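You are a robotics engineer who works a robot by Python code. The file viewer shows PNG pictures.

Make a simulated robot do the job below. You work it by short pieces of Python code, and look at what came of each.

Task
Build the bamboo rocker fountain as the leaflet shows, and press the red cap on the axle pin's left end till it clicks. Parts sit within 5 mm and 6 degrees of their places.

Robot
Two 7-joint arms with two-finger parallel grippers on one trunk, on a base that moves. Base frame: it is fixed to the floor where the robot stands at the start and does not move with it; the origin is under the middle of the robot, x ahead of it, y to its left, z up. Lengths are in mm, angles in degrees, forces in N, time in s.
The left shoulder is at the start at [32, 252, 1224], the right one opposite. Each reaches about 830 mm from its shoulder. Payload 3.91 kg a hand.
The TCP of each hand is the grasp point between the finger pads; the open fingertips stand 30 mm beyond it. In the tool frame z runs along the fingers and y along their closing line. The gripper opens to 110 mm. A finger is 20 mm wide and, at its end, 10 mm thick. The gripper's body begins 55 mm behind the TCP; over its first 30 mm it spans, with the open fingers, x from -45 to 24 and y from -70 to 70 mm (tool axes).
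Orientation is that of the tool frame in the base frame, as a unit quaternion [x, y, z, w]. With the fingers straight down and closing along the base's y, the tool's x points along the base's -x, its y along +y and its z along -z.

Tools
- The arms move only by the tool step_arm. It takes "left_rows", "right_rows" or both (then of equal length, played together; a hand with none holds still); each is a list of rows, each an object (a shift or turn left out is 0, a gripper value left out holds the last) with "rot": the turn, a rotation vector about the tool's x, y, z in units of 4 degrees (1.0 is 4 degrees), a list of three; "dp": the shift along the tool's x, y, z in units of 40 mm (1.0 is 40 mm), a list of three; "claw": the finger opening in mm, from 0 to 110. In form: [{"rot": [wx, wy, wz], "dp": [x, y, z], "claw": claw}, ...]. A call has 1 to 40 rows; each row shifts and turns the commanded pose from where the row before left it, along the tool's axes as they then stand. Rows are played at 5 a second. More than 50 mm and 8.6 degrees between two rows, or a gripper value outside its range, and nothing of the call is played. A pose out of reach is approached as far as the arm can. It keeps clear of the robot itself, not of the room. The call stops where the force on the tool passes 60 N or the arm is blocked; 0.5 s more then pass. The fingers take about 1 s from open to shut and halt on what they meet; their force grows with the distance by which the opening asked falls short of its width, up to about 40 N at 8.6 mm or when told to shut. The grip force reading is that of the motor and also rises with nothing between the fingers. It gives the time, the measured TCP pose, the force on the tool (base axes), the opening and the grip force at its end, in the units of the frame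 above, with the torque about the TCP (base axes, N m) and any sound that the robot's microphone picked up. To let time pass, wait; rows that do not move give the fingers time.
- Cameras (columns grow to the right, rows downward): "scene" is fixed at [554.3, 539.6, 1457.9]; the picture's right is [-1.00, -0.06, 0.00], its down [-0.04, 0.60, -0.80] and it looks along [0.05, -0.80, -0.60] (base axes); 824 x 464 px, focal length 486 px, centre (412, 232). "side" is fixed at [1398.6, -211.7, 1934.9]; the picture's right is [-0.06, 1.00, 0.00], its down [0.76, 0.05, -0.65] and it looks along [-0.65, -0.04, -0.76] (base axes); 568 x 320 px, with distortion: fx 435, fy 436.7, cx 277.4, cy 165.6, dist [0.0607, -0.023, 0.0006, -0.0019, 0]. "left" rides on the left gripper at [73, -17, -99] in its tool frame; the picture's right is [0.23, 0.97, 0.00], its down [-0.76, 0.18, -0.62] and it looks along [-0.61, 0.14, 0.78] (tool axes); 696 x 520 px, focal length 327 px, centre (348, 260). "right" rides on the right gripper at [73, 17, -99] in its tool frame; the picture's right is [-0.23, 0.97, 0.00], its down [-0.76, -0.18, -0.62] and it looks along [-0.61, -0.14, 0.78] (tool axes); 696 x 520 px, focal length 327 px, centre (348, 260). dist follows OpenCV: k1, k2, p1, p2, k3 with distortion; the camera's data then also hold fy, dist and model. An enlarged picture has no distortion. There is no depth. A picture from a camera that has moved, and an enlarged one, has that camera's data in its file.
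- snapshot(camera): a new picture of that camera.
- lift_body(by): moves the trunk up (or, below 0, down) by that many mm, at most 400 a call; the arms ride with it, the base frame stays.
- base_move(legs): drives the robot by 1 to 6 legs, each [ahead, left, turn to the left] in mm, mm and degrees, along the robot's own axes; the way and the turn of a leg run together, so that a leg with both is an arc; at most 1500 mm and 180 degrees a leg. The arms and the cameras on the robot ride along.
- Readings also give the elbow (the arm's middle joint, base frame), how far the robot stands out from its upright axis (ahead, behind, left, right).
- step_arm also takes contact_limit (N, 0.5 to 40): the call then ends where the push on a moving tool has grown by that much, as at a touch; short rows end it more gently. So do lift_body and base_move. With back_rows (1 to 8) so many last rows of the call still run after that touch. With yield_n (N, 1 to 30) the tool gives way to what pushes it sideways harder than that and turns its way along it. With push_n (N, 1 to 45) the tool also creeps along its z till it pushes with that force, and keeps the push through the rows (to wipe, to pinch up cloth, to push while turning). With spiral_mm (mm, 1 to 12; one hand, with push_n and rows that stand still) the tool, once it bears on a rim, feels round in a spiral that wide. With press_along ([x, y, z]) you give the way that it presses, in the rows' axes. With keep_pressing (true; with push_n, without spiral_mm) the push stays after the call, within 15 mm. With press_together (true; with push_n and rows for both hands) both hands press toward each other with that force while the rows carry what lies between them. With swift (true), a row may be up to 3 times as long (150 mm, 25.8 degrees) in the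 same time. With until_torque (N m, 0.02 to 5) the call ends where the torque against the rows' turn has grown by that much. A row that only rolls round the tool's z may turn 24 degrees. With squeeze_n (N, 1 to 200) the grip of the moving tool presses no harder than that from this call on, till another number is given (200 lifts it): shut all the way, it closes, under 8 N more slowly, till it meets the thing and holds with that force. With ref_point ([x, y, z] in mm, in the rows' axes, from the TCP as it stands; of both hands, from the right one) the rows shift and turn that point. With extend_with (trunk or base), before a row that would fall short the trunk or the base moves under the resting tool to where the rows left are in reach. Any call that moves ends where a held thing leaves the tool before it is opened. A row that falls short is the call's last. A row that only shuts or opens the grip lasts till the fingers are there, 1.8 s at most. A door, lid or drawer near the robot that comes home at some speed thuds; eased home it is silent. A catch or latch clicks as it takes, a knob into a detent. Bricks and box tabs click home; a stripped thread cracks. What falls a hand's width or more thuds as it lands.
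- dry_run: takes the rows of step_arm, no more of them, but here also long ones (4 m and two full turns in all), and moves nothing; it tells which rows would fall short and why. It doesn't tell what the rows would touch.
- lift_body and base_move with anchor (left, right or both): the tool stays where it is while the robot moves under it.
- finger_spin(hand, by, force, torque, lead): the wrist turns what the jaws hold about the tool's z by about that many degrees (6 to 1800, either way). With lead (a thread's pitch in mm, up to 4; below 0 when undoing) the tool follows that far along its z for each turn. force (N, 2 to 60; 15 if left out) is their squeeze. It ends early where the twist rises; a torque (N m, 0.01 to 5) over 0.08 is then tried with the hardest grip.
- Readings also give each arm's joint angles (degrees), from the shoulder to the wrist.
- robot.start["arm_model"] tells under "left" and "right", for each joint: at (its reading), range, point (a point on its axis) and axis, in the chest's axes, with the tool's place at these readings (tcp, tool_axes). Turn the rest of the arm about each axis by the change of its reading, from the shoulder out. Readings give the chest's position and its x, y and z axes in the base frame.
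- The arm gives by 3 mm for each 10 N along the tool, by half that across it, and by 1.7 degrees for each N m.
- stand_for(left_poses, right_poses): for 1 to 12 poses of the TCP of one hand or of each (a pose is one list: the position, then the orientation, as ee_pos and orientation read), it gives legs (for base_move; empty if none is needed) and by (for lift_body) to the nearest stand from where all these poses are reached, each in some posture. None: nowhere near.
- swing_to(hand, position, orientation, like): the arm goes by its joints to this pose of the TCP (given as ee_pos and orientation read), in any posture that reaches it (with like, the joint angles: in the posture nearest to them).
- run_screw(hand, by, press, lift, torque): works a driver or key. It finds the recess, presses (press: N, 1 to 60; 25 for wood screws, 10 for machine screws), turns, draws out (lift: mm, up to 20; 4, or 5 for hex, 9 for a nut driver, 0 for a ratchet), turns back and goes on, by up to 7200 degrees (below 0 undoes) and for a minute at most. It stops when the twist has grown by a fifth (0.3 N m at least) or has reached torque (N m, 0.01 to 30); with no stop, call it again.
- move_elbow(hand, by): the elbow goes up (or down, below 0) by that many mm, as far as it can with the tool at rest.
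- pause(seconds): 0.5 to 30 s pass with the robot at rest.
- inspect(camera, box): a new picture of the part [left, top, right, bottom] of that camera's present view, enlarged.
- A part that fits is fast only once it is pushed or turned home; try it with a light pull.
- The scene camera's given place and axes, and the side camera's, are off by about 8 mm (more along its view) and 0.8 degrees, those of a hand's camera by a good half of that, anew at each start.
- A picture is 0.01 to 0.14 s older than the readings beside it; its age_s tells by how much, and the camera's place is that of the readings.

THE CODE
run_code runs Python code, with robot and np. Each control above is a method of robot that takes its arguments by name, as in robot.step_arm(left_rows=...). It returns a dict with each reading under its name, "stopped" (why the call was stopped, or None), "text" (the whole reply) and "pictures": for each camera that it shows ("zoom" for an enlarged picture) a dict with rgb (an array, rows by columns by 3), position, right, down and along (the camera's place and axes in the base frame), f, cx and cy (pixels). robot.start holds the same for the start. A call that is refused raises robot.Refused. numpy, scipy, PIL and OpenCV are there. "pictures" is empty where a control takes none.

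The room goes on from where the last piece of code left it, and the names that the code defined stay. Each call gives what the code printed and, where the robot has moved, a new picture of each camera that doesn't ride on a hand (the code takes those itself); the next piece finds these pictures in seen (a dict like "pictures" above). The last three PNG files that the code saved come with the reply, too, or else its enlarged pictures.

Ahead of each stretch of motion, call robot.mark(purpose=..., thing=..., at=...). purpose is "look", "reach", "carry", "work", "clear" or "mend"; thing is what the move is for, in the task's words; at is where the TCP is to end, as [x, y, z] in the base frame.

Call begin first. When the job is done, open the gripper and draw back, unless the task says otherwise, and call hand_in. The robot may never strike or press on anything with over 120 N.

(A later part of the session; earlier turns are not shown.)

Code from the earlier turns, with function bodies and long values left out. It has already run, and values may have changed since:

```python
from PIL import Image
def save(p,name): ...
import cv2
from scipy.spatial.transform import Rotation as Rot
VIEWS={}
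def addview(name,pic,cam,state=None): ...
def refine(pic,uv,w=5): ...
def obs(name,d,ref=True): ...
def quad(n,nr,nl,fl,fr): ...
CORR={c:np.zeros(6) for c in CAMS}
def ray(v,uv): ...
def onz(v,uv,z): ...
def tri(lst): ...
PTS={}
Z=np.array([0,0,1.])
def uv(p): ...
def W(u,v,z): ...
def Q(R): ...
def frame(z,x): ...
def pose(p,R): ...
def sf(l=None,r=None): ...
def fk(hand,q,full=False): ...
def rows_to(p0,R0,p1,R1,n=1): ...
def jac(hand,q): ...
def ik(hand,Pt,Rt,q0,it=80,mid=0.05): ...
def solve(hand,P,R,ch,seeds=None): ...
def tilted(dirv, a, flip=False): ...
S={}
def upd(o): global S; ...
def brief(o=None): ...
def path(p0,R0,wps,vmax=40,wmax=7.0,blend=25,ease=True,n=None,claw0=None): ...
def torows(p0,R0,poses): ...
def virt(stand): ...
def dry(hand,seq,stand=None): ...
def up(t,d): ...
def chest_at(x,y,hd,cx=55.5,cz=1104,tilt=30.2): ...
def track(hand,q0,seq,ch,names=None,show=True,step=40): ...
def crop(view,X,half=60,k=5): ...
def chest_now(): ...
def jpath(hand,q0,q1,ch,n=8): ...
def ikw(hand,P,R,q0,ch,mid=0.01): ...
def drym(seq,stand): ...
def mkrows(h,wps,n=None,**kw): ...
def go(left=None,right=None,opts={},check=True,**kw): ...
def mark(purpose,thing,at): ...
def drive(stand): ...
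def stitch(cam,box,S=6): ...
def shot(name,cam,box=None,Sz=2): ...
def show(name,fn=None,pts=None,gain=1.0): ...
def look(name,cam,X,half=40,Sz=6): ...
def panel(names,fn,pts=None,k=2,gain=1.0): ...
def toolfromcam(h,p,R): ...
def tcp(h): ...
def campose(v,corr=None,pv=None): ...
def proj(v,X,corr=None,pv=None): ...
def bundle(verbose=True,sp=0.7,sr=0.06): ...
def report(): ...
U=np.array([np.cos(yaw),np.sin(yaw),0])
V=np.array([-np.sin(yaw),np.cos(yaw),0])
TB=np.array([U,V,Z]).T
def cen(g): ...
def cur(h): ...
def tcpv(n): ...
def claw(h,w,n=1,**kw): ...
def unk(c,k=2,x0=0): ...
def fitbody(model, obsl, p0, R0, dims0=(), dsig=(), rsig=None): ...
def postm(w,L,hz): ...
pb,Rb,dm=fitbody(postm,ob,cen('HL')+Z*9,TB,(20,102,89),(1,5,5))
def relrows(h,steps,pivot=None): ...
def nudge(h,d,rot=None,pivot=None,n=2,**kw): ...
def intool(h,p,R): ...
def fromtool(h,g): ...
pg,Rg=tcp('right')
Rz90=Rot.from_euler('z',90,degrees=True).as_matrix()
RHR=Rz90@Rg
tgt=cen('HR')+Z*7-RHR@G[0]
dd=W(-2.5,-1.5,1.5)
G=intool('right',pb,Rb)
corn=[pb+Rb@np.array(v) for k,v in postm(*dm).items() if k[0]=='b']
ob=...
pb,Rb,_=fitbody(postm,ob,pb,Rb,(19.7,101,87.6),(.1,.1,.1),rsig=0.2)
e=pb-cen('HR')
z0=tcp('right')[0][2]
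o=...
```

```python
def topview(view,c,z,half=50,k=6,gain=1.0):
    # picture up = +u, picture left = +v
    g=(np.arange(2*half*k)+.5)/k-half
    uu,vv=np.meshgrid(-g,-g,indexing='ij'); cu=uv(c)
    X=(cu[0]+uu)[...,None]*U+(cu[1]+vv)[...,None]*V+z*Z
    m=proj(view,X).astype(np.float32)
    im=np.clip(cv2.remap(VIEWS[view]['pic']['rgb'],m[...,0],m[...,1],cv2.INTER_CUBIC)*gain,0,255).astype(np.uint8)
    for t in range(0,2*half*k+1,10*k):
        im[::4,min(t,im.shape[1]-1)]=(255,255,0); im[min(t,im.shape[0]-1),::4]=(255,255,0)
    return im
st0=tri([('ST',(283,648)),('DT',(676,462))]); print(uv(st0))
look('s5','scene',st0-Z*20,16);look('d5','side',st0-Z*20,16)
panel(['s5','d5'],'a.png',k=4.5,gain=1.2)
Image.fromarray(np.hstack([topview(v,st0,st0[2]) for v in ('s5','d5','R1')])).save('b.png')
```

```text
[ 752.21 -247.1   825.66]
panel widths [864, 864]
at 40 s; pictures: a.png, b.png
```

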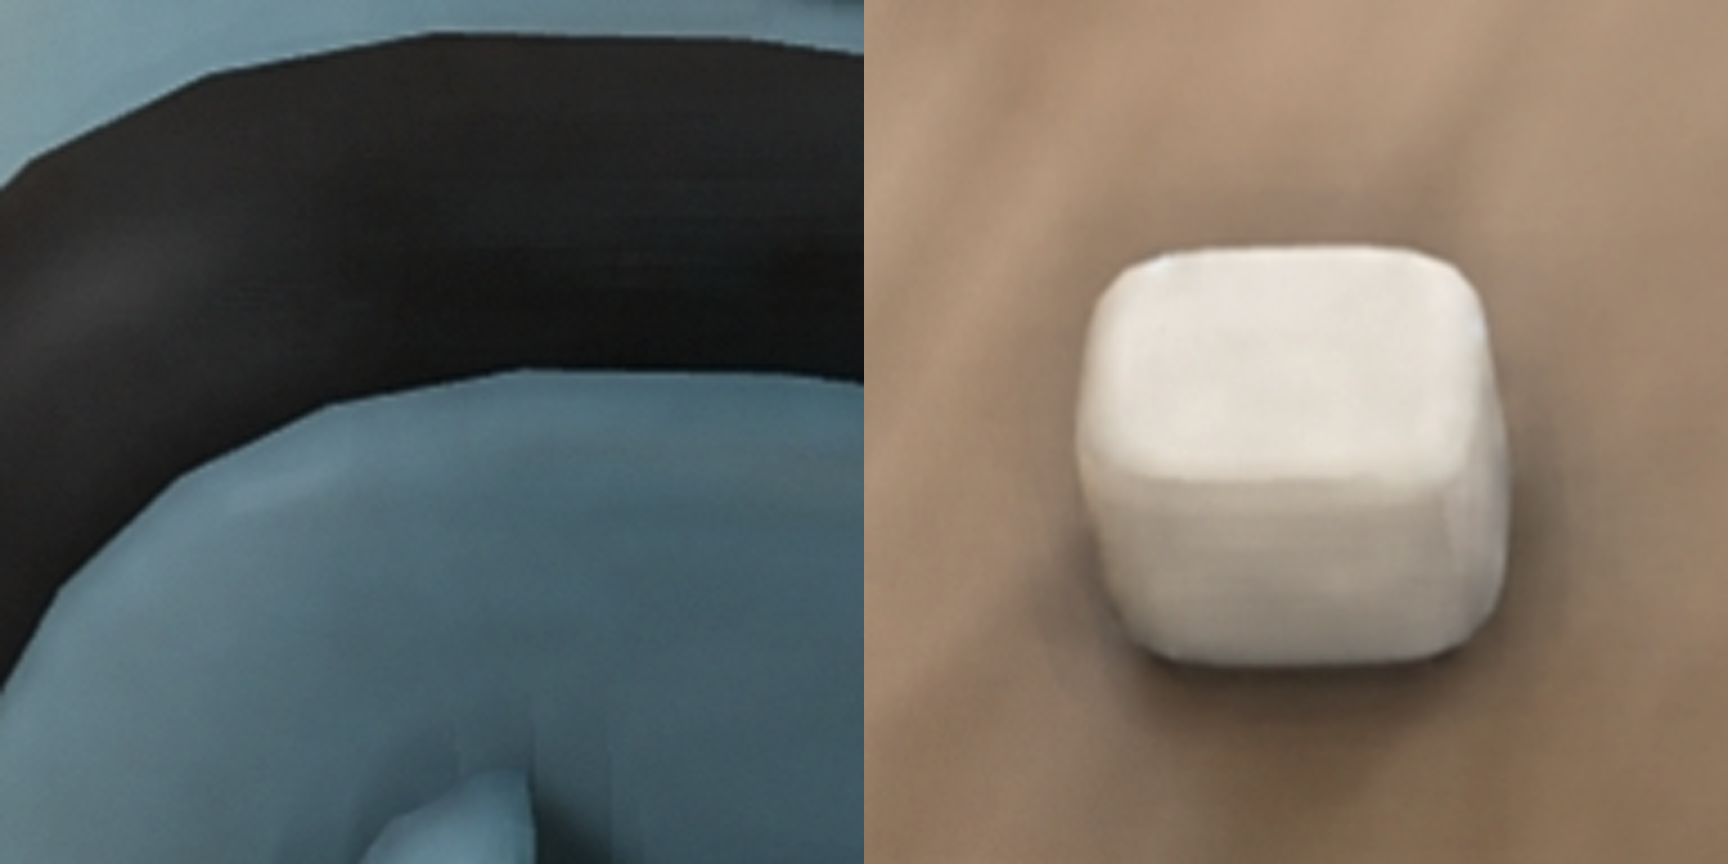

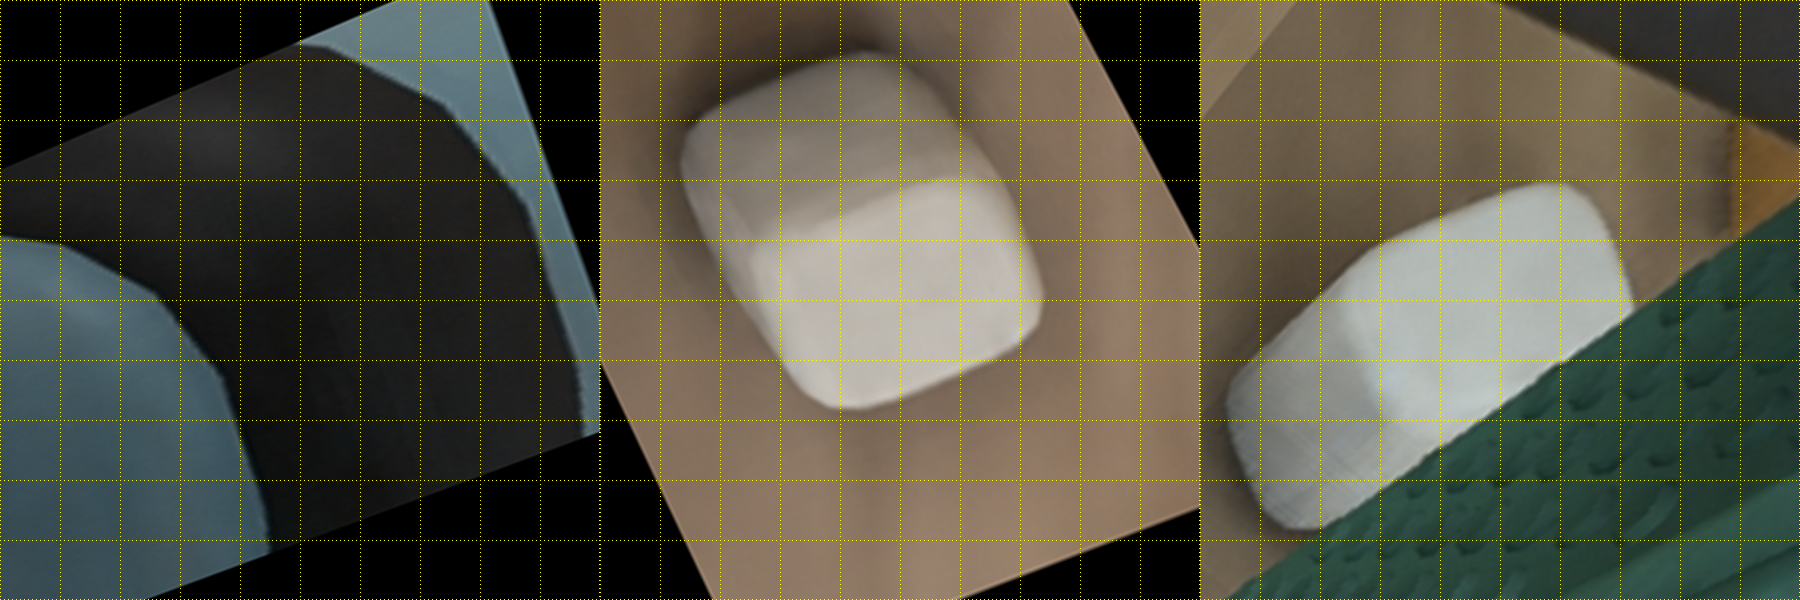

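```python
def Rz(a): return Rot.from_euler('z',a,degrees=True).as_matrix()
RS=tilted(-V,0); RSp=Rz(22)@RS
p,R=tcp('right')
mark('clear','second short post',p+Z*55)
claw('right',40)
gs=W(752.5,-247,840)
mark('reach','stone',gs)
go(right=[(p+Z*55,R,40),(p+Z*65-V*50+U*25,R,45),(W(700,-30,935),Rz(50)@RS,58),(gs+Z*55+V*15,RSp,58),(gs,RSp,58)],vmax=42,blend=14); brief()
print(uv(tcp('right')[0]),uv(gs))
shot('R7','right',[150,30,550,330],3); show('R7')
Image.fromarray(np.hstack([topview(v,tcp('right')[0],825.7) for v in ('R7',)])).save('b.png')
look('s2','scene',cen('HL')+Z*55-V*29,50);look('d2','side',cen('HL')+Z*55-V*29,35); panel(['s2'],'a.png',PTS,k=2,gain=1.5)
```

```text
stopped: None | t 44.5
left uv [480.26 674.66 952.7 ] F [ 0.38 -0.2  -0.5 ] w 60.2 g 0.0 q [110.8, 81.6, -71.7, 122.5, -86.0, 98.7, -93.7]
right uv [ 754.56 -246.4   840.  ] F [-0.47  0.17  0.5 ] w 58.6 g 0.0 q [111.3, 77.0, -91.1, 84.5, -90.6, 80.4, -93.2]
[ 752.39 -247.87  838.6 ] [ 752.5 -247.   840. ]
panel widths [1200]
at 44 s; pictures: scene, side, R7.png, b.png, a.png
```

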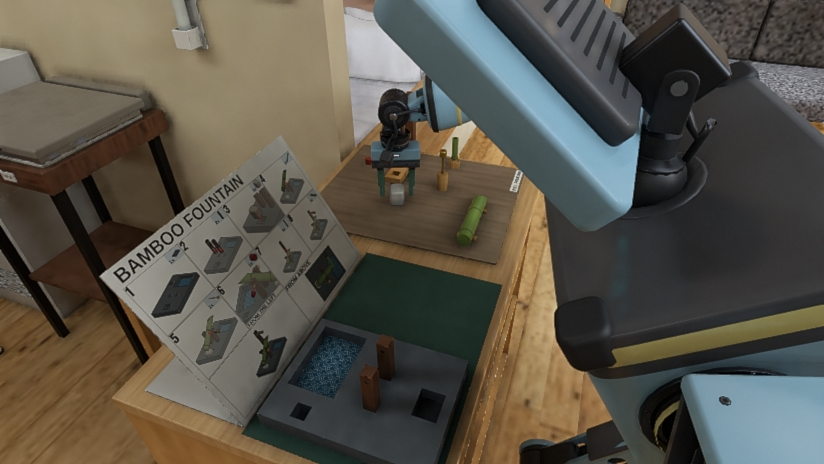

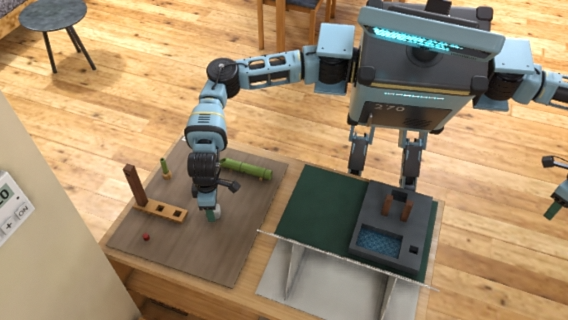

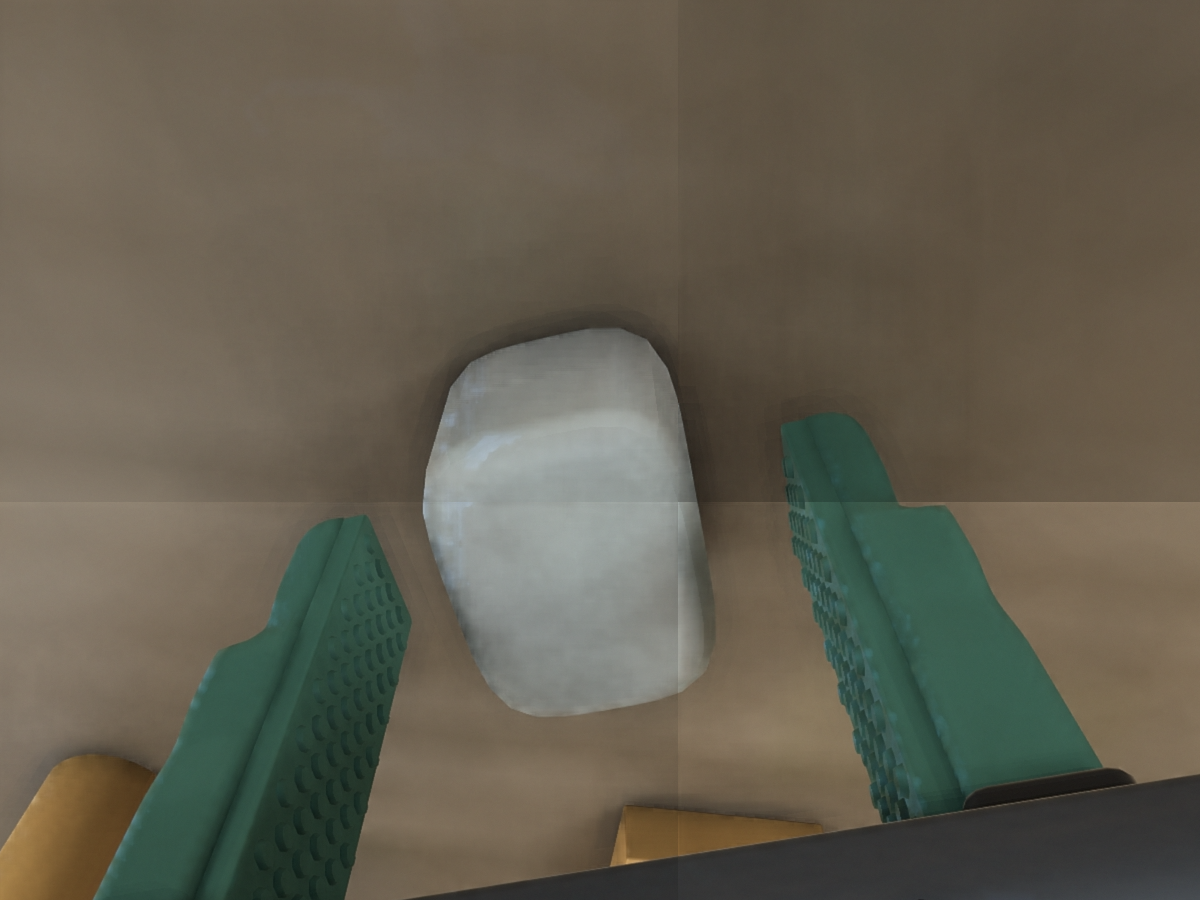

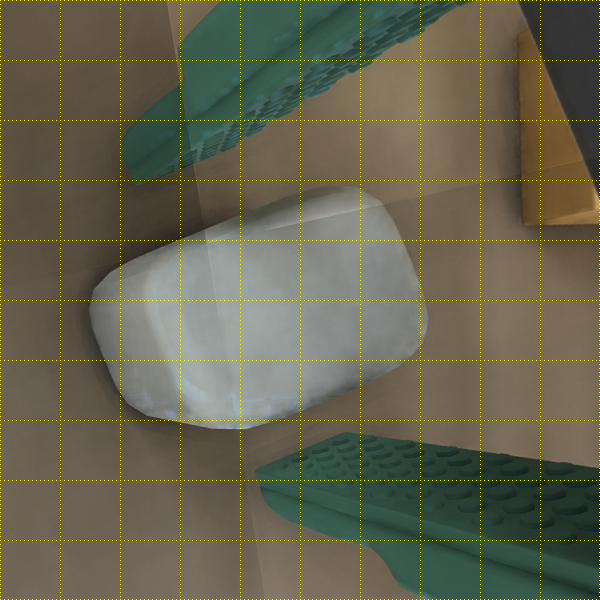

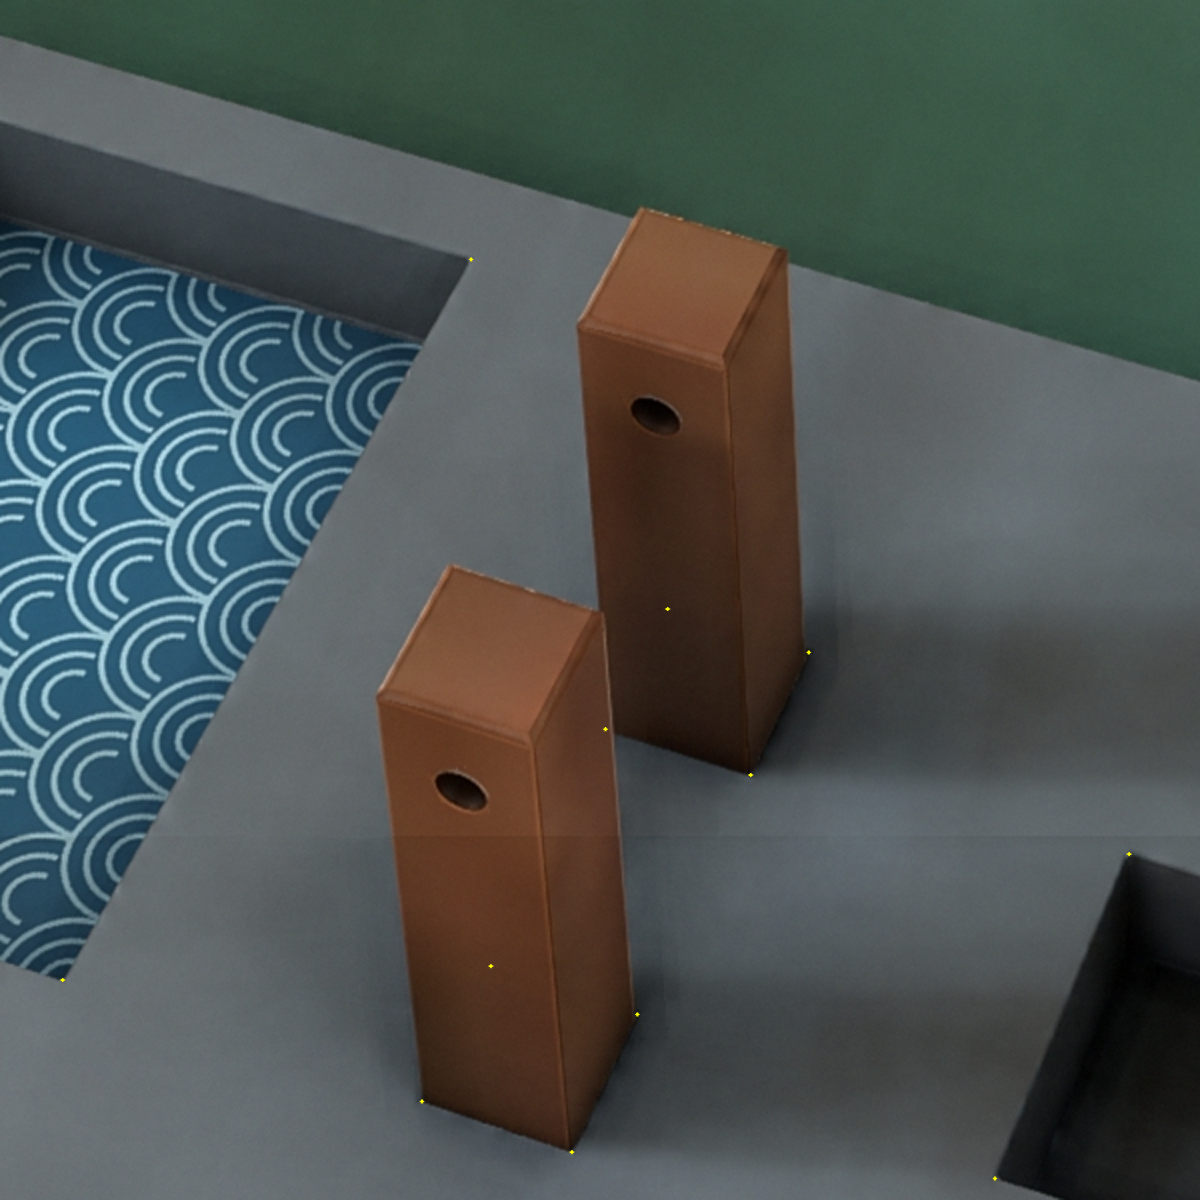

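```python
VIEWS['sP']=VIEWS.pop('s2'); VIEWS['dP']=VIEWS.pop('d2')
claw('right',0); brief()
pg,Rg=tcp('right')
sb=W(752,-246.8,784.7); G=intool('right',sb,Rz(22)@TB); G=(G[0]*[1,0,1],G[1]); print(G[0])
tgt=cen('S')+Z*5-RS@G[0]
mark('carry','stone',tgt)
go(right=[(pg+Z*35,Rg),(pg+Z*55+V*40-U*10,Rg),(W(660,0,900),Rz(10)@RS),(W(505,200,895),RS),(tgt+Z*18-V*5,RS),(tgt,RS)],vmax=40,blend=14); brief()
print(uv(tcp('right')[0]),uv(tgt))
sb,Rs_=fromtool('right',G); print('pred err',uv(sb-cen('S')))
corn=[sb+Rs_@np.array([a*18,b*23,z]) for a in(-1,1) for b in(-1,1) for z in (0,41)]
shot('R8','right',[150,0,550,330],3); show('R8',pts={**PTS,**dict(enumerate(corn))})
look('s2','scene',cen('S')+Z*15,35);look('d2','side',cen('S')+Z*15,35); panel(['s2','d2'],'a.png',list(PTS.values())+corn,k=2.2,gain=1.3)
```

```text
stopped: None | t 45.0
left uv [480.35 674.69 952.6 ] F [-0.33 -0.63  0.6 ] w 60.2 g 0.1 q [110.8, 81.6, -71.7, 122.5, -86.0, 98.7, -93.7]
right uv [ 754.56 -246.72  839.9 ] F [-0.09  0.29  0.5 ] w 33.8 g 39.5 q [111.2, 77.0, -91.1, 84.5, -90.6, 80.4, -92.8]
[ 1.01 -0.   54.  ]
stopped: None | t 49.1
left uv [480.97 673.74 952.6 ] F [-0.48 -0.15 -0.1 ] w 60.2 g 0.0 q [110.4, 81.5, -72.1, 122.4, -86.3, 98.2, -93.8]
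right uv [489.14 276.14 867.5 ] F [ 0.62 -0.64 -1.2 ] w 33.8 g 40.1 q [112.8, 11.8, -92.3, 121.6, -98.1, 90.5, 31.1]
[490.25 274.3  867.07] [492.89 276.02 868.97]
pred err [-2.31 -1.7   3.11]
panel widths [924, 924]
at 49 s; pictures: scene, side, R8.png, a.png
```

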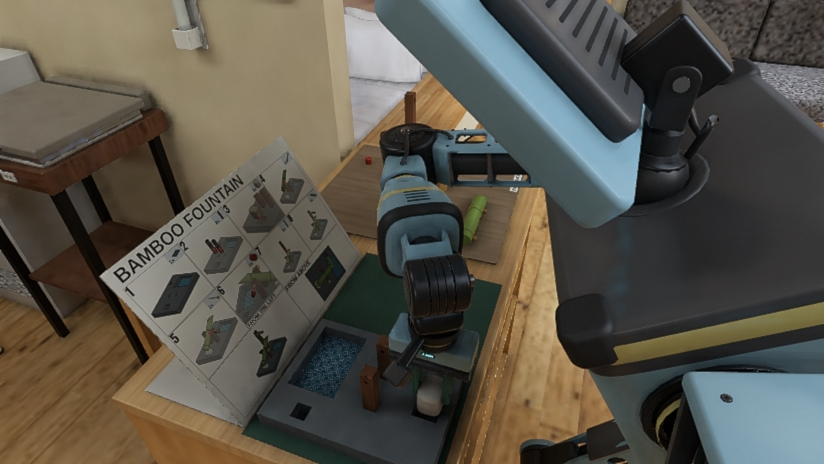

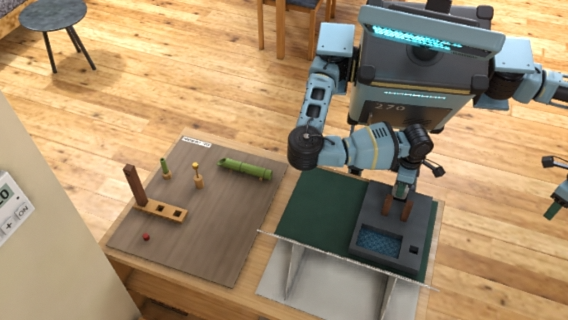

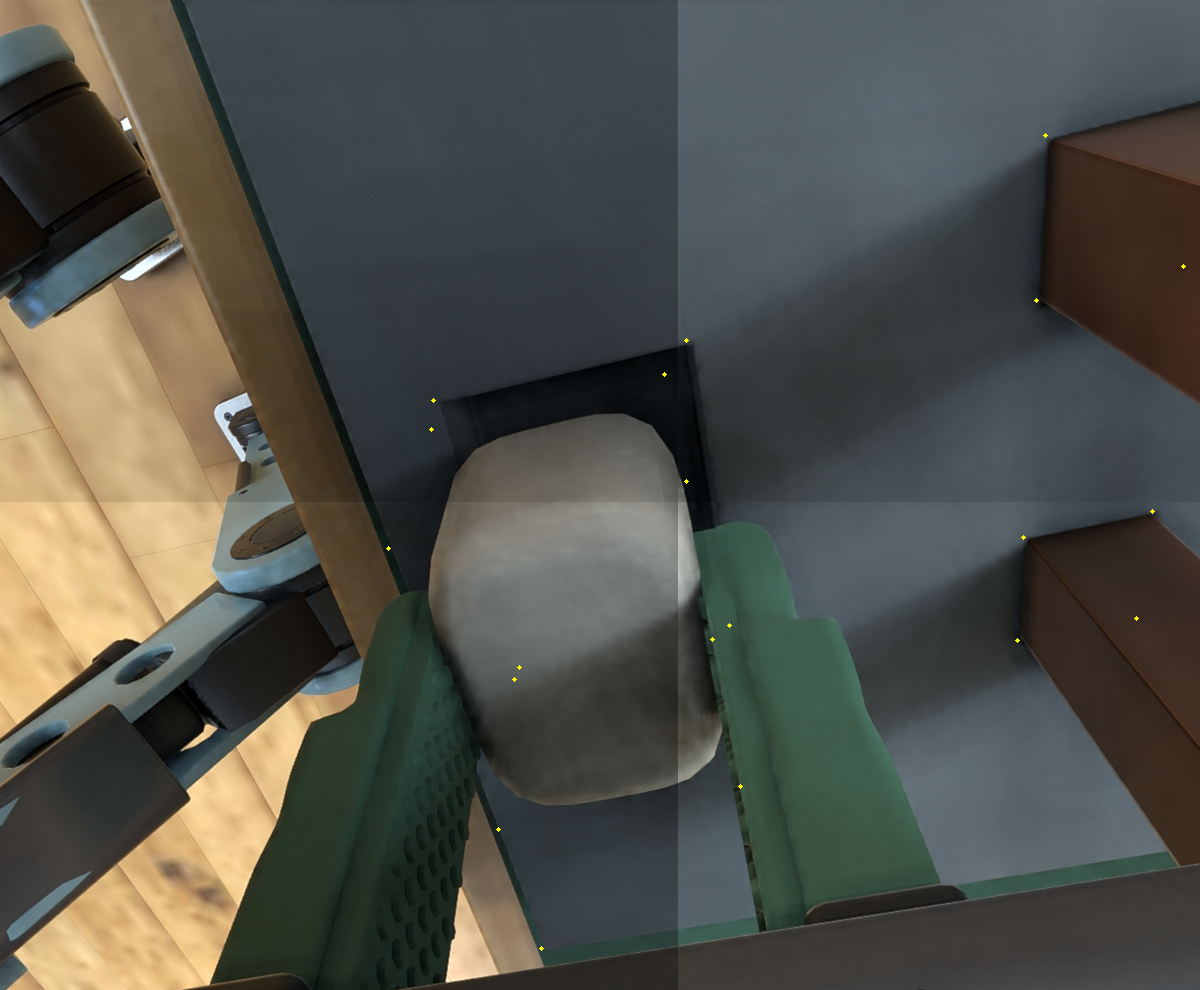

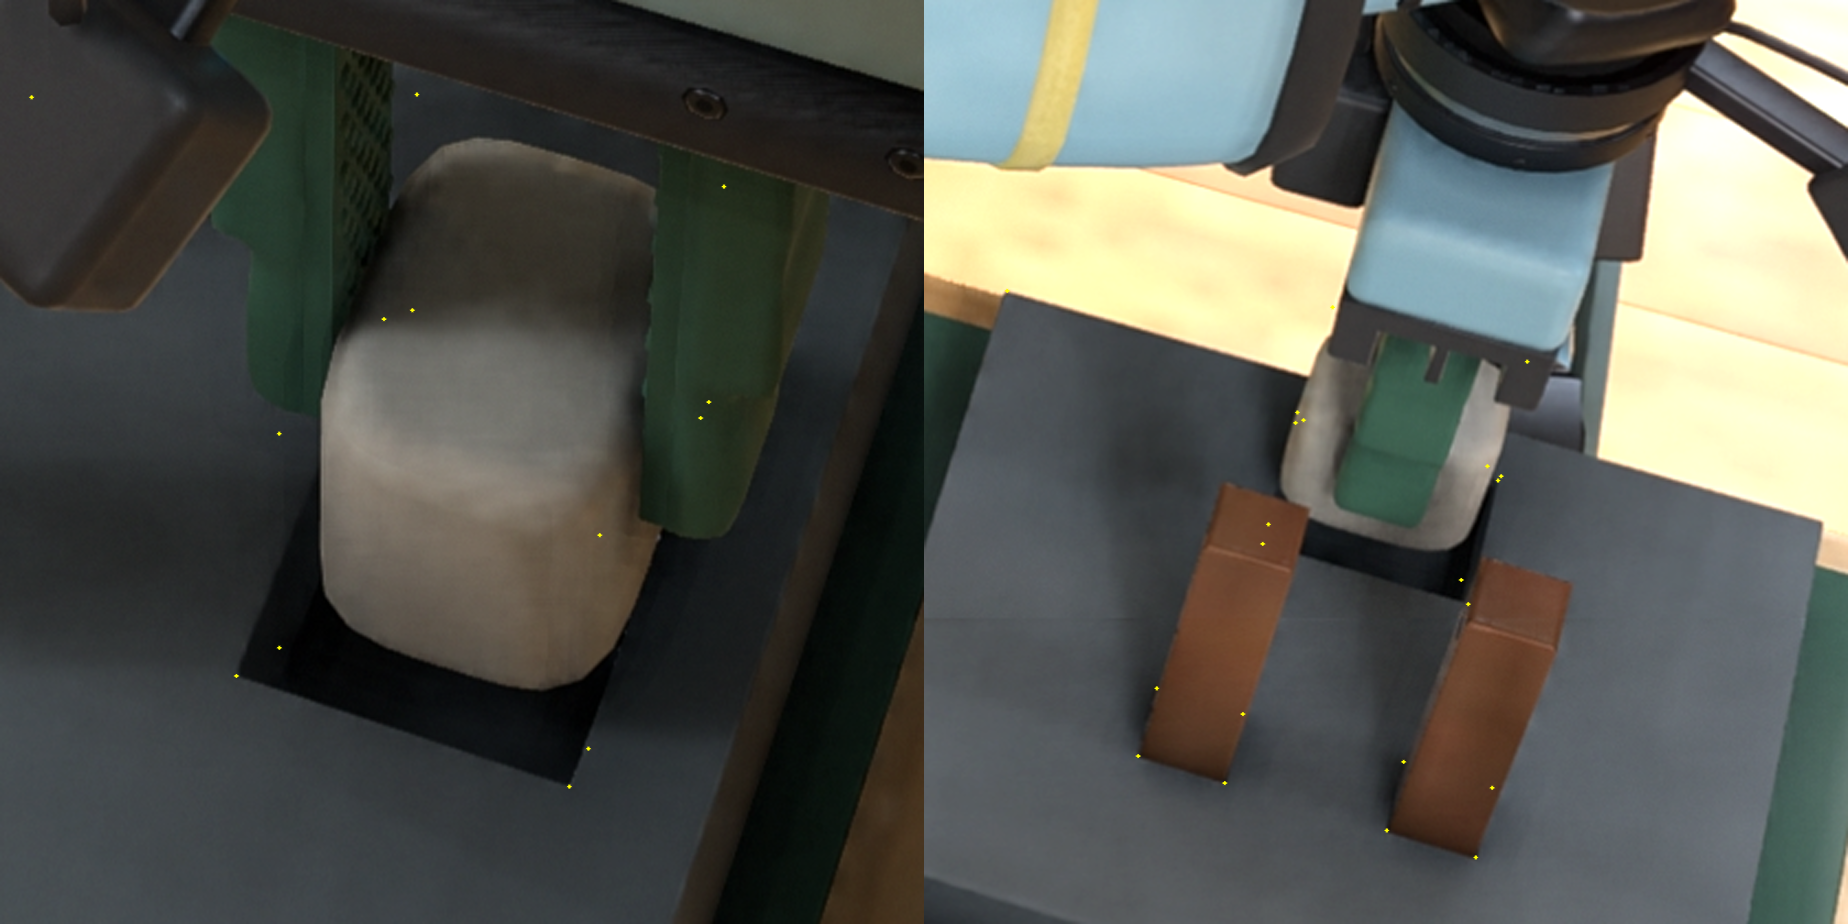

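```python
z0=tcp('right')[0][2]
mark('carry','stone',tcp('right')[0]+W(3.1,1.6,-23))
o=upd(robot.step_arm(right_rows=relrows('right',[(W(2.4,1.2,-0.7),),(W(.7,.4,-2),)]+[(-Z*4,)]*4+[(-Z*2,)]*5),contact_limit=6)); brief()
print('down',z0-tcp('right')[0][2])
look('s2','scene',cen('S')+Z*15,35); panel(['s2'],'a.png',list(PTS.values()),k=2.2,gain=1.5)
```

```text
stopped: stopped in row 11 (right hand): the force on the tool changed by as much as was asked; the commanded pose now lies on the row's line, as far along as the tool got | t 52.1
left uv [480.81 673.9  952.6 ] F [-0.23 -0.28  0.2 ] w 60.2 g 0.1 q [110.3, 81.5, -72.1, 122.4, -86.3, 98.2, -93.8]
right uv [495.02 278.1  842.7 ] F [1.09 0.87 0.6 ] w 33.8 g 40.0 q [110.4, 12.1, -94.8, 120.0, -101.5, 88.8, 29.7]
down 24.9094388465503
panel widths [924]
at 52 s; pictures: scene, side, a.png
```

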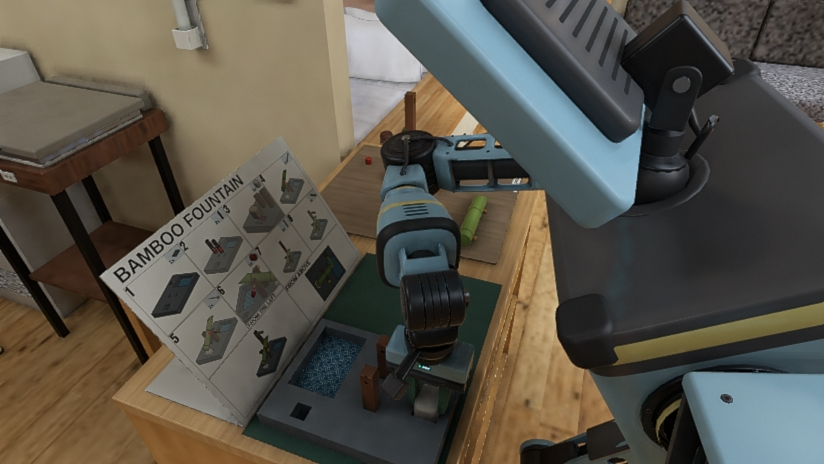

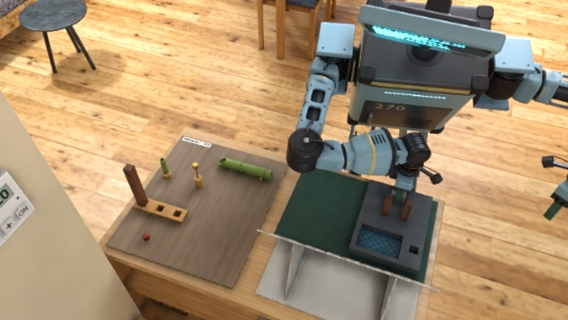

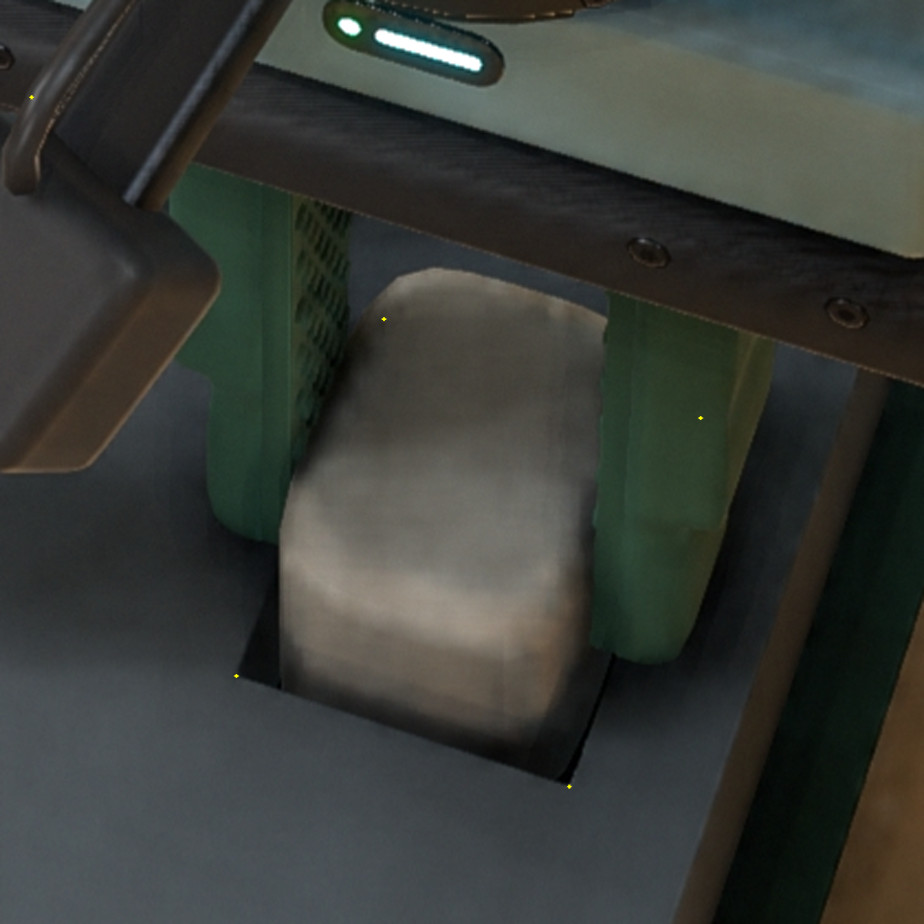

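```python
tail=tri([('ST',(681,959)),('L0',(205,252)),('R1',(423,121))]); print('tail',uv(tail))
hn=PTS['rhole_n']; print('near hole',uv(hn))
def onplane(v,c,p0,n):
    p,d=ray(v,c); return p+d*((p0-p)@n)/(d@n)
for v,cs in (('R1',[(384,83),(460,155),(158,378),(228,423)]),('R0',[(916,359),(913,421),(560,340),(580,407)]),('DT',[(1030,242),(1020,298),(760,168),(720,218)])):
    q=[uv(onz(v,c,802.5)) for c in cs]; print(v,q,(q[0]+q[1])/2,(q[2]+q[3])/2)
print('far hole',uv(onplane('DT',(865,250.5),hn+U*31.5,U)))
hL=onplane('sP',unk((461,790.5)),cen('HL')+V*9.9,V); hR=onplane('sP',unk((655.5,415.5)),cen('HR')+V*9.9,V); print('post holes',uv(hL),uv(hR))
for v,cs,z in (('sP',[(451,566),(605,614),(531,741),(378,697)],890.5),('sP',[(642,207),(788,249),(725,365),(577,326)],890.5)):
    print(uv(np.mean([onz(v,unk(c),z) for c in cs],0)))
panel(['dP'],'a.png',[cen(g)+a*9.9*U+b*9.9*V+Z*80.5 for g in('HL','HR') for a in(-1,1) for b in (-1,1)],k=3,gain=1.3)
```

```text
tail [ 553.52 -135.07  801.9 ]
near hole [ 539.47 -224.17  803.15]
R1 [array([ 538.07, -135.76,  802.5 ]), array([ 569.14, -132.68,  802.5 ]), array([ 542.  , -312.48,  802.5 ]), array([ 573.82, -310.41,  802.5 ])] [ 553.61 -134.22  802.5 ] [ 557.91 -311.45  802.5 ]
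R0 [array([ 534.79, -135.48,  802.5 ]), array([ 572.09, -129.17,  802.5 ]), array([ 536.91, -307.13,  802.5 ]), array([ 575.9 , -297.89,  802.5 ])] [ 553.44 -132.33  802.5 ] [ 556.41 -302.51  802.5 ]
DT [array([ 533.87, -139.43,  802.5 ]), array([ 572.88, -129.87,  802.5 ]), array([ 538.03, -304.09,  802.5 ]), array([ 579.97, -309.03,  802.5 ])] [ 553.38 -134.65  802.5 ] [ 559.   -306.56  802.5 ]
far hole [ 570.97 -223.86  800.49]
post holes [572.66 315.9  878.2 ] [572.8  258.   878.01]
[572.75 305.36 890.5 ]
[572.99 247.49 890.5 ]
panel widths [1260]
at 52 s; pictures: a.png
```

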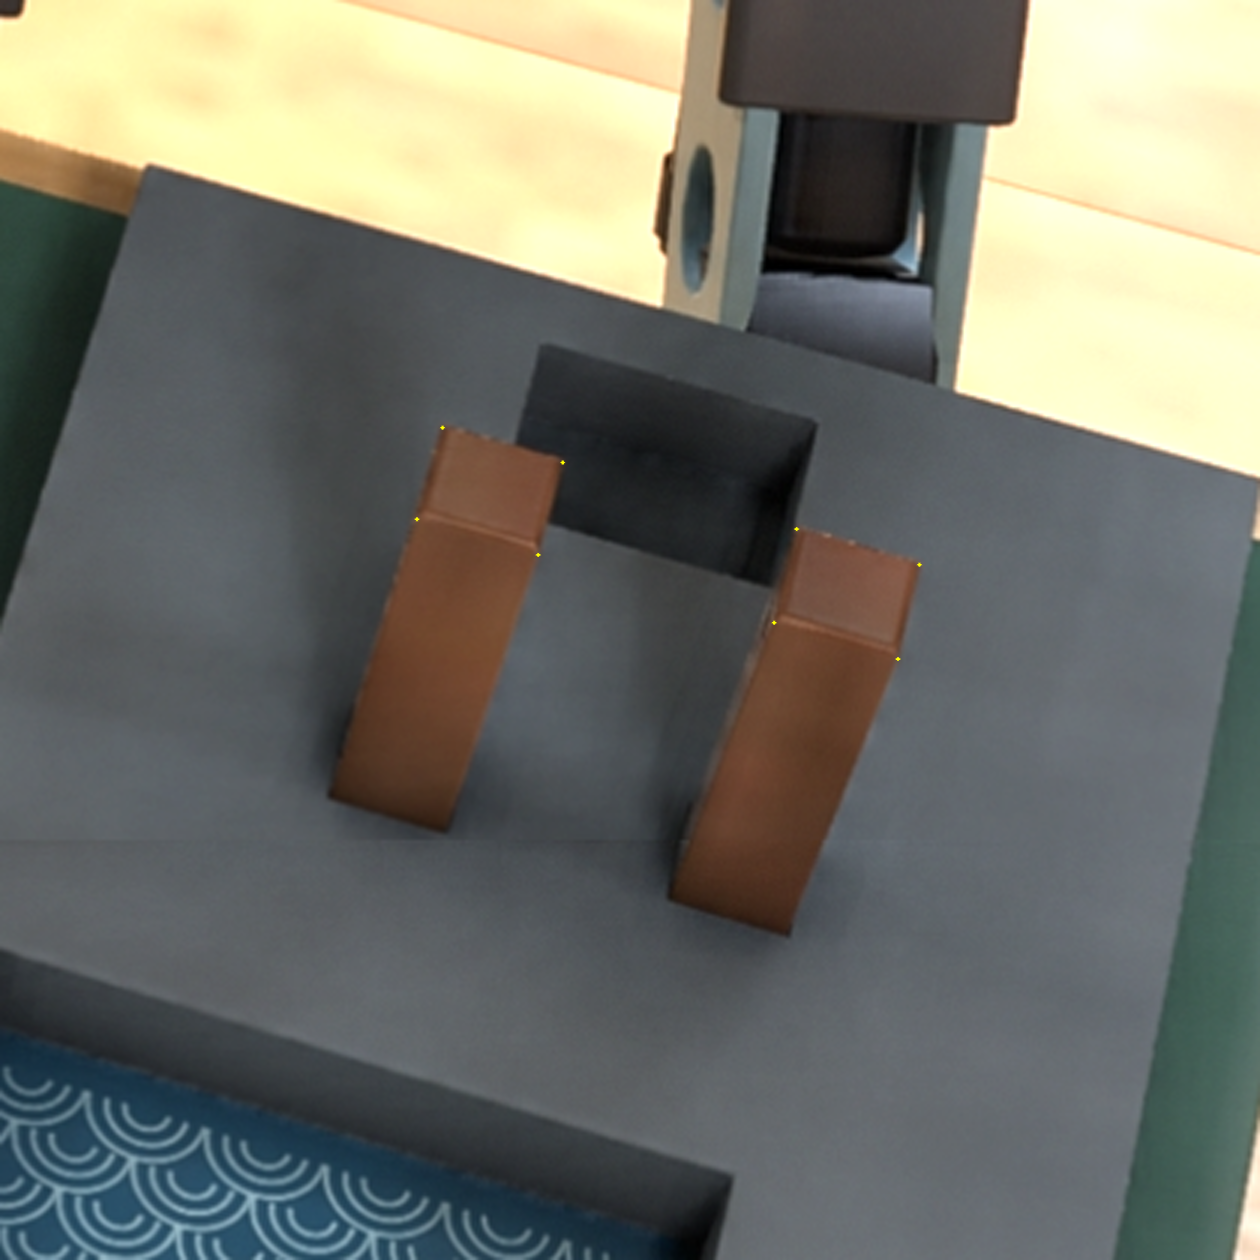

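```python
AX=(hL+hR)/2; AX=W(572.7,277.05,878.1)
ra=Rz(1.4)@(-V)   # rocker axis, toward the mouth
RK0=np.array([ra,np.cross(Z,ra),Z]).T; rk0=W(555.6,-224,802.2)
def Rv(a): return Rot.from_rotvec(-V*np.radians(a)).as_matrix()  # raises +U
RK1=Rv(22)@TB
def grip_in_rocker(beta,off=-36,h=18):
    # tool x toward the mouth; beta>0 leans the wrist toward the tail
    b=np.radians(beta); z=np.array([np.sin(b),0,-np.cos(b)]); R=frame(z,[1,0,0])
    return np.array([off,0,0])-z*h,R
def lpose(p,R,g): return p+R@g[0],R@g[1]
RPin=tilted(-V,0); RIns=frame(V,Z)
pinp=PTS['pin_top']+Z*14
def seqs(beta):
    g=grip_in_rocker(beta)
    pk=lpose(rk0,RK0,g); hd=lpose(AX,RK1,g)
    mid=lpose(W(600,60,930),Rz(45)@RK0,g)
    L=[up(pk,90),pk,up(pk,70),mid,up(hd,70),hd]
    ins=W(572.7,238-2-30+0,878.1)
    Rr=[(pinp+Z*50,RPin),(pinp,RPin),(pinp+Z*65,RPin),(W(620,-100,960),frame(V-Z,V+Z)),(ins-V*110,RIns),(ins,RIns)]
    return L,Rr
res=[]
for beta in (0,-10):
  L,Rr=seqs(beta)
  for (u0,v0,hd) in [(110,70,-33),(130,70,-30),(110,110,-33),(130,40,-25),(100,40,-25),(120,0,-18),(130,100,-40)]:
    p=W(u0,v0,0); ch=chest_at(p[0],p[1],hd)
    ql,e,m=ikw('left',*L[0],[120,10,-95,90,-85,90,0],ch,0.05); ql,wl=track('left',ql,L[1:],ch,show=False)
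    qr,e2,m2=ikw('right',*Rr[0],[115,60,-85,70,-100,90,-70],ch,0.05); qr,wr=track('right',qr,Rr[1:],ch,show=False)
    print(beta,u0,v0,hd,'L %.0f %.0f (e %.0f)'%(m,wl,e),ql.round(),'R %.0f %.0f (e %.0f)'%(m2,wr,e2),qr.round())
```

```text
0 110 70 -33 L 12 -55 (e 0) [ 104.   81.  -83.  144. -121.   87.   87.] R 22 19 (e 0) [ 76.  -4. -68.  74. -57.  40. -81.]
0 130 70 -30 L 8 -65 (e 0) [ 106.   77.  -86.  144. -122.   88.   90.] R 21 20 (e 0) [ 73.   2. -68.  83. -61.  36. -76.]
0 110 110 -33 L 3 -45 (e 0) [ 111.   70.  -90.  144. -121.   91.   96.] R 21 20 (e 0) [ 75.   2. -67.  78. -55.  42. -81.]
0 130 40 -25 L 7 -39 (e 0) [ 106.   75.  -85.  144. -121.   86.   83.] R 21 20 (e 0) [ 73.   3. -68.  85. -64.  31. -73.]
0 100 40 -25 L 6 0 (e 0) [ 107.   73.  -85.  143. -120.   84.   79.] R 21 20 (e 0) [ 75.   1. -65.  77. -60.  35. -78.]
0 120 0 -18 L 4 2 (e 0) [ 107.   71.  -85.  141. -119.   82.   72.] R 20 18 (e 0) [ 73.   5. -66.  85. -67.  26. -71.]
0 130 100 -40 L 17 -119 (e 0) [ 100.   89.  -82.  144. -124.   89.   96.] R 22 17 (e 0) [ 76.  -6. -71.  74. -55.  43. -82.]
-10 110 70 -33 L 4 -8 (e 0) [ 108.   78.  -83.  144. -108.   87.   82.] R 22 19 (e 0) [ 76.  -4. -68.  74. -57.  40. -81.]
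-10 130 70 -30 L 0 -20 (e 8) [ 110.   74.  -86.  144. -108.   88.   85.] R 21 20 (e 0) [ 73.   2. -68.  83. -61.  36. -76.]
-10 110 110 -33 L 0 -101 (e 82) [ 113.   69.  -88.  144. -108.   89.   90.] R 21 20 (e 0) [ 75.   2. -67.  78. -55.  42. -81.]
-10 130 40 -25 L 0 -26 (e 16) [ 111.   73.  -86.  143. -107.   87.   78.] R 21 20 (e 0) [ 73.   3. -68.  85. -64.  31. -73.]
-10 100 40 -25 L 0 -47 (e 33) [ 112.   70.  -86.  137. -107.   86.   74.] R 21 20 (e 0) [ 75.   1. -65.  77. -60.  35. -78.]
-10 120 0 -18 L 0 -45 (e 35) [ 112.   68.  -87.  135. -106.   85.   67.] R 20 18 (e 0) [ 73.   5. -66.  85. -67.  26. -71.]
-10 130 100 -40 L 9 -67 (e 0) [ 104.   86.  -81.  144. -109.   88.   91.] R 22 17 (e 0) [ 76.  -6. -71.  74. -55.  43. -82.]
at 52 s; pictures: none, as the robot has not moved
```

```python
p=W(170,-105,0); standT=(p[0],p[1],-7); ch=chest_at(*standT)
L,Rr=seqs(0)
Lseq=[(W(500,100,960),tilted(Rz(30)@U,0)),up(L[1],80),L[1],L[2]]
track('left',S['left_joint angles'],Lseq,ch)
print(dry('left',Lseq,standT))
```

```text
0 [500. 100. 960.] q [129.  41. -88. 132. -80.  91. -69.] m 10 e 0 elbow [ 421.  398. 1138.]
1 [ 555. -188.  900.] q [126. -12. -96.  89. -84.  83.   2.] m 11 e 0 elbow [ 526.  117. 1124.]
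2 [ 555. -188.  820.] q [ 117.  -13. -101.   87.  -93.   79.    2.] m 10 e 0 elbow [ 526.  114. 1068.]
3 [ 555. -188.  890.] q [124. -12. -95.  89. -86.  84.   2.] m 11 e 0 elbow [ 527.  118. 1111.]
left hand would fall short: row 2, 3, 4 (row 2: the arm would meet the other arm; short by 261.0 mm and 54.0 degrees; no clear posture reaches the last pose from here; it does with the base 71.0 mm ahead and -71.0 to the left and the trunk moved by 150.0; with extend_with the robot looks for a place from which the rows are in reach)
at 52 s; pictures: scene, side
```

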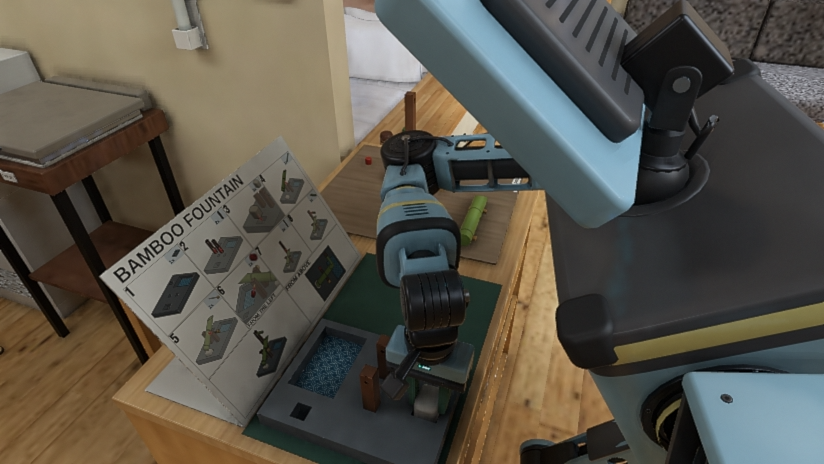

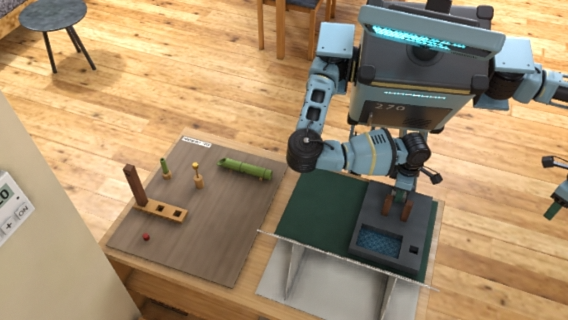

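```python
p=W(165,-90,0); standT=(p[0],p[1],-17.5)
p,R=tcp('right')
mark('clear','stone',p+Z*60)
claw('right',50)
f=virt(standT); rdy=f(W(655,-425,1000),RPin); print(uv(rdy[0]))
go(right=[(p+Z*55,R,50),(p+Z*75-V*70+U*15,R,50),(rdy[0],rdy[1],40)],vmax=42,blend=18); brief()
def walk(stand):
    a,l,t=drive(stand); d=Rot.from_euler('z',-t/2,degrees=True).apply([a,l,0])
    o=upd(robot.base_move(legs=[[float(d[0]),float(d[1]),float(t)]])); print('stand',o['robot x, y, heading'],'wanted',np.array(stand),o['stopped']); return o
mark('reach','bamboo rocker',L[1][0])
walk(standT); brief()
print(dry('left',Lseq))
shot('R9','right'); show('R9',pts=PTS)
```

```text
[ 720.55  -25.81 1000.  ]
stopped: None | t 55.8
left uv [480.75 673.77 952.6 ] F [ 0.86  0.27 -0.4 ] w 60.2 g 0.2 q [109.4, 81.5, -70.5, 122.4, -86.2, 98.7, -93.7]
right uv [719.33 -24.27 997.6 ] F [-0.13  0.07  0.4 ] w 40.7 g 0.1 q [121.2, 60.2, -76.1, 105.7, -85.0, 104.3, -43.5]
stand [130.5, -140.8, -17.9] wanted [ 130.11 -135.63  -17.5 ] None
stopped: None | t 59.2
left uv [562.96 308.34 954.  ] F [ 0.83  0.37 -1.1 ] w 60.2 g 0.1 q [109.4, 81.5, -70.5, 122.4, -86.2, 98.7, -93.7]
right uv [ 653.26 -424.94  998.7 ] F [0.82 0.05 0.  ] w 40.7 g 0.2 q [121.2, 60.1, -76.1, 105.8, -85.1, 104.3, -43.3]
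every row is in reach
at 59 s; pictures: scene, side, R9.png
```

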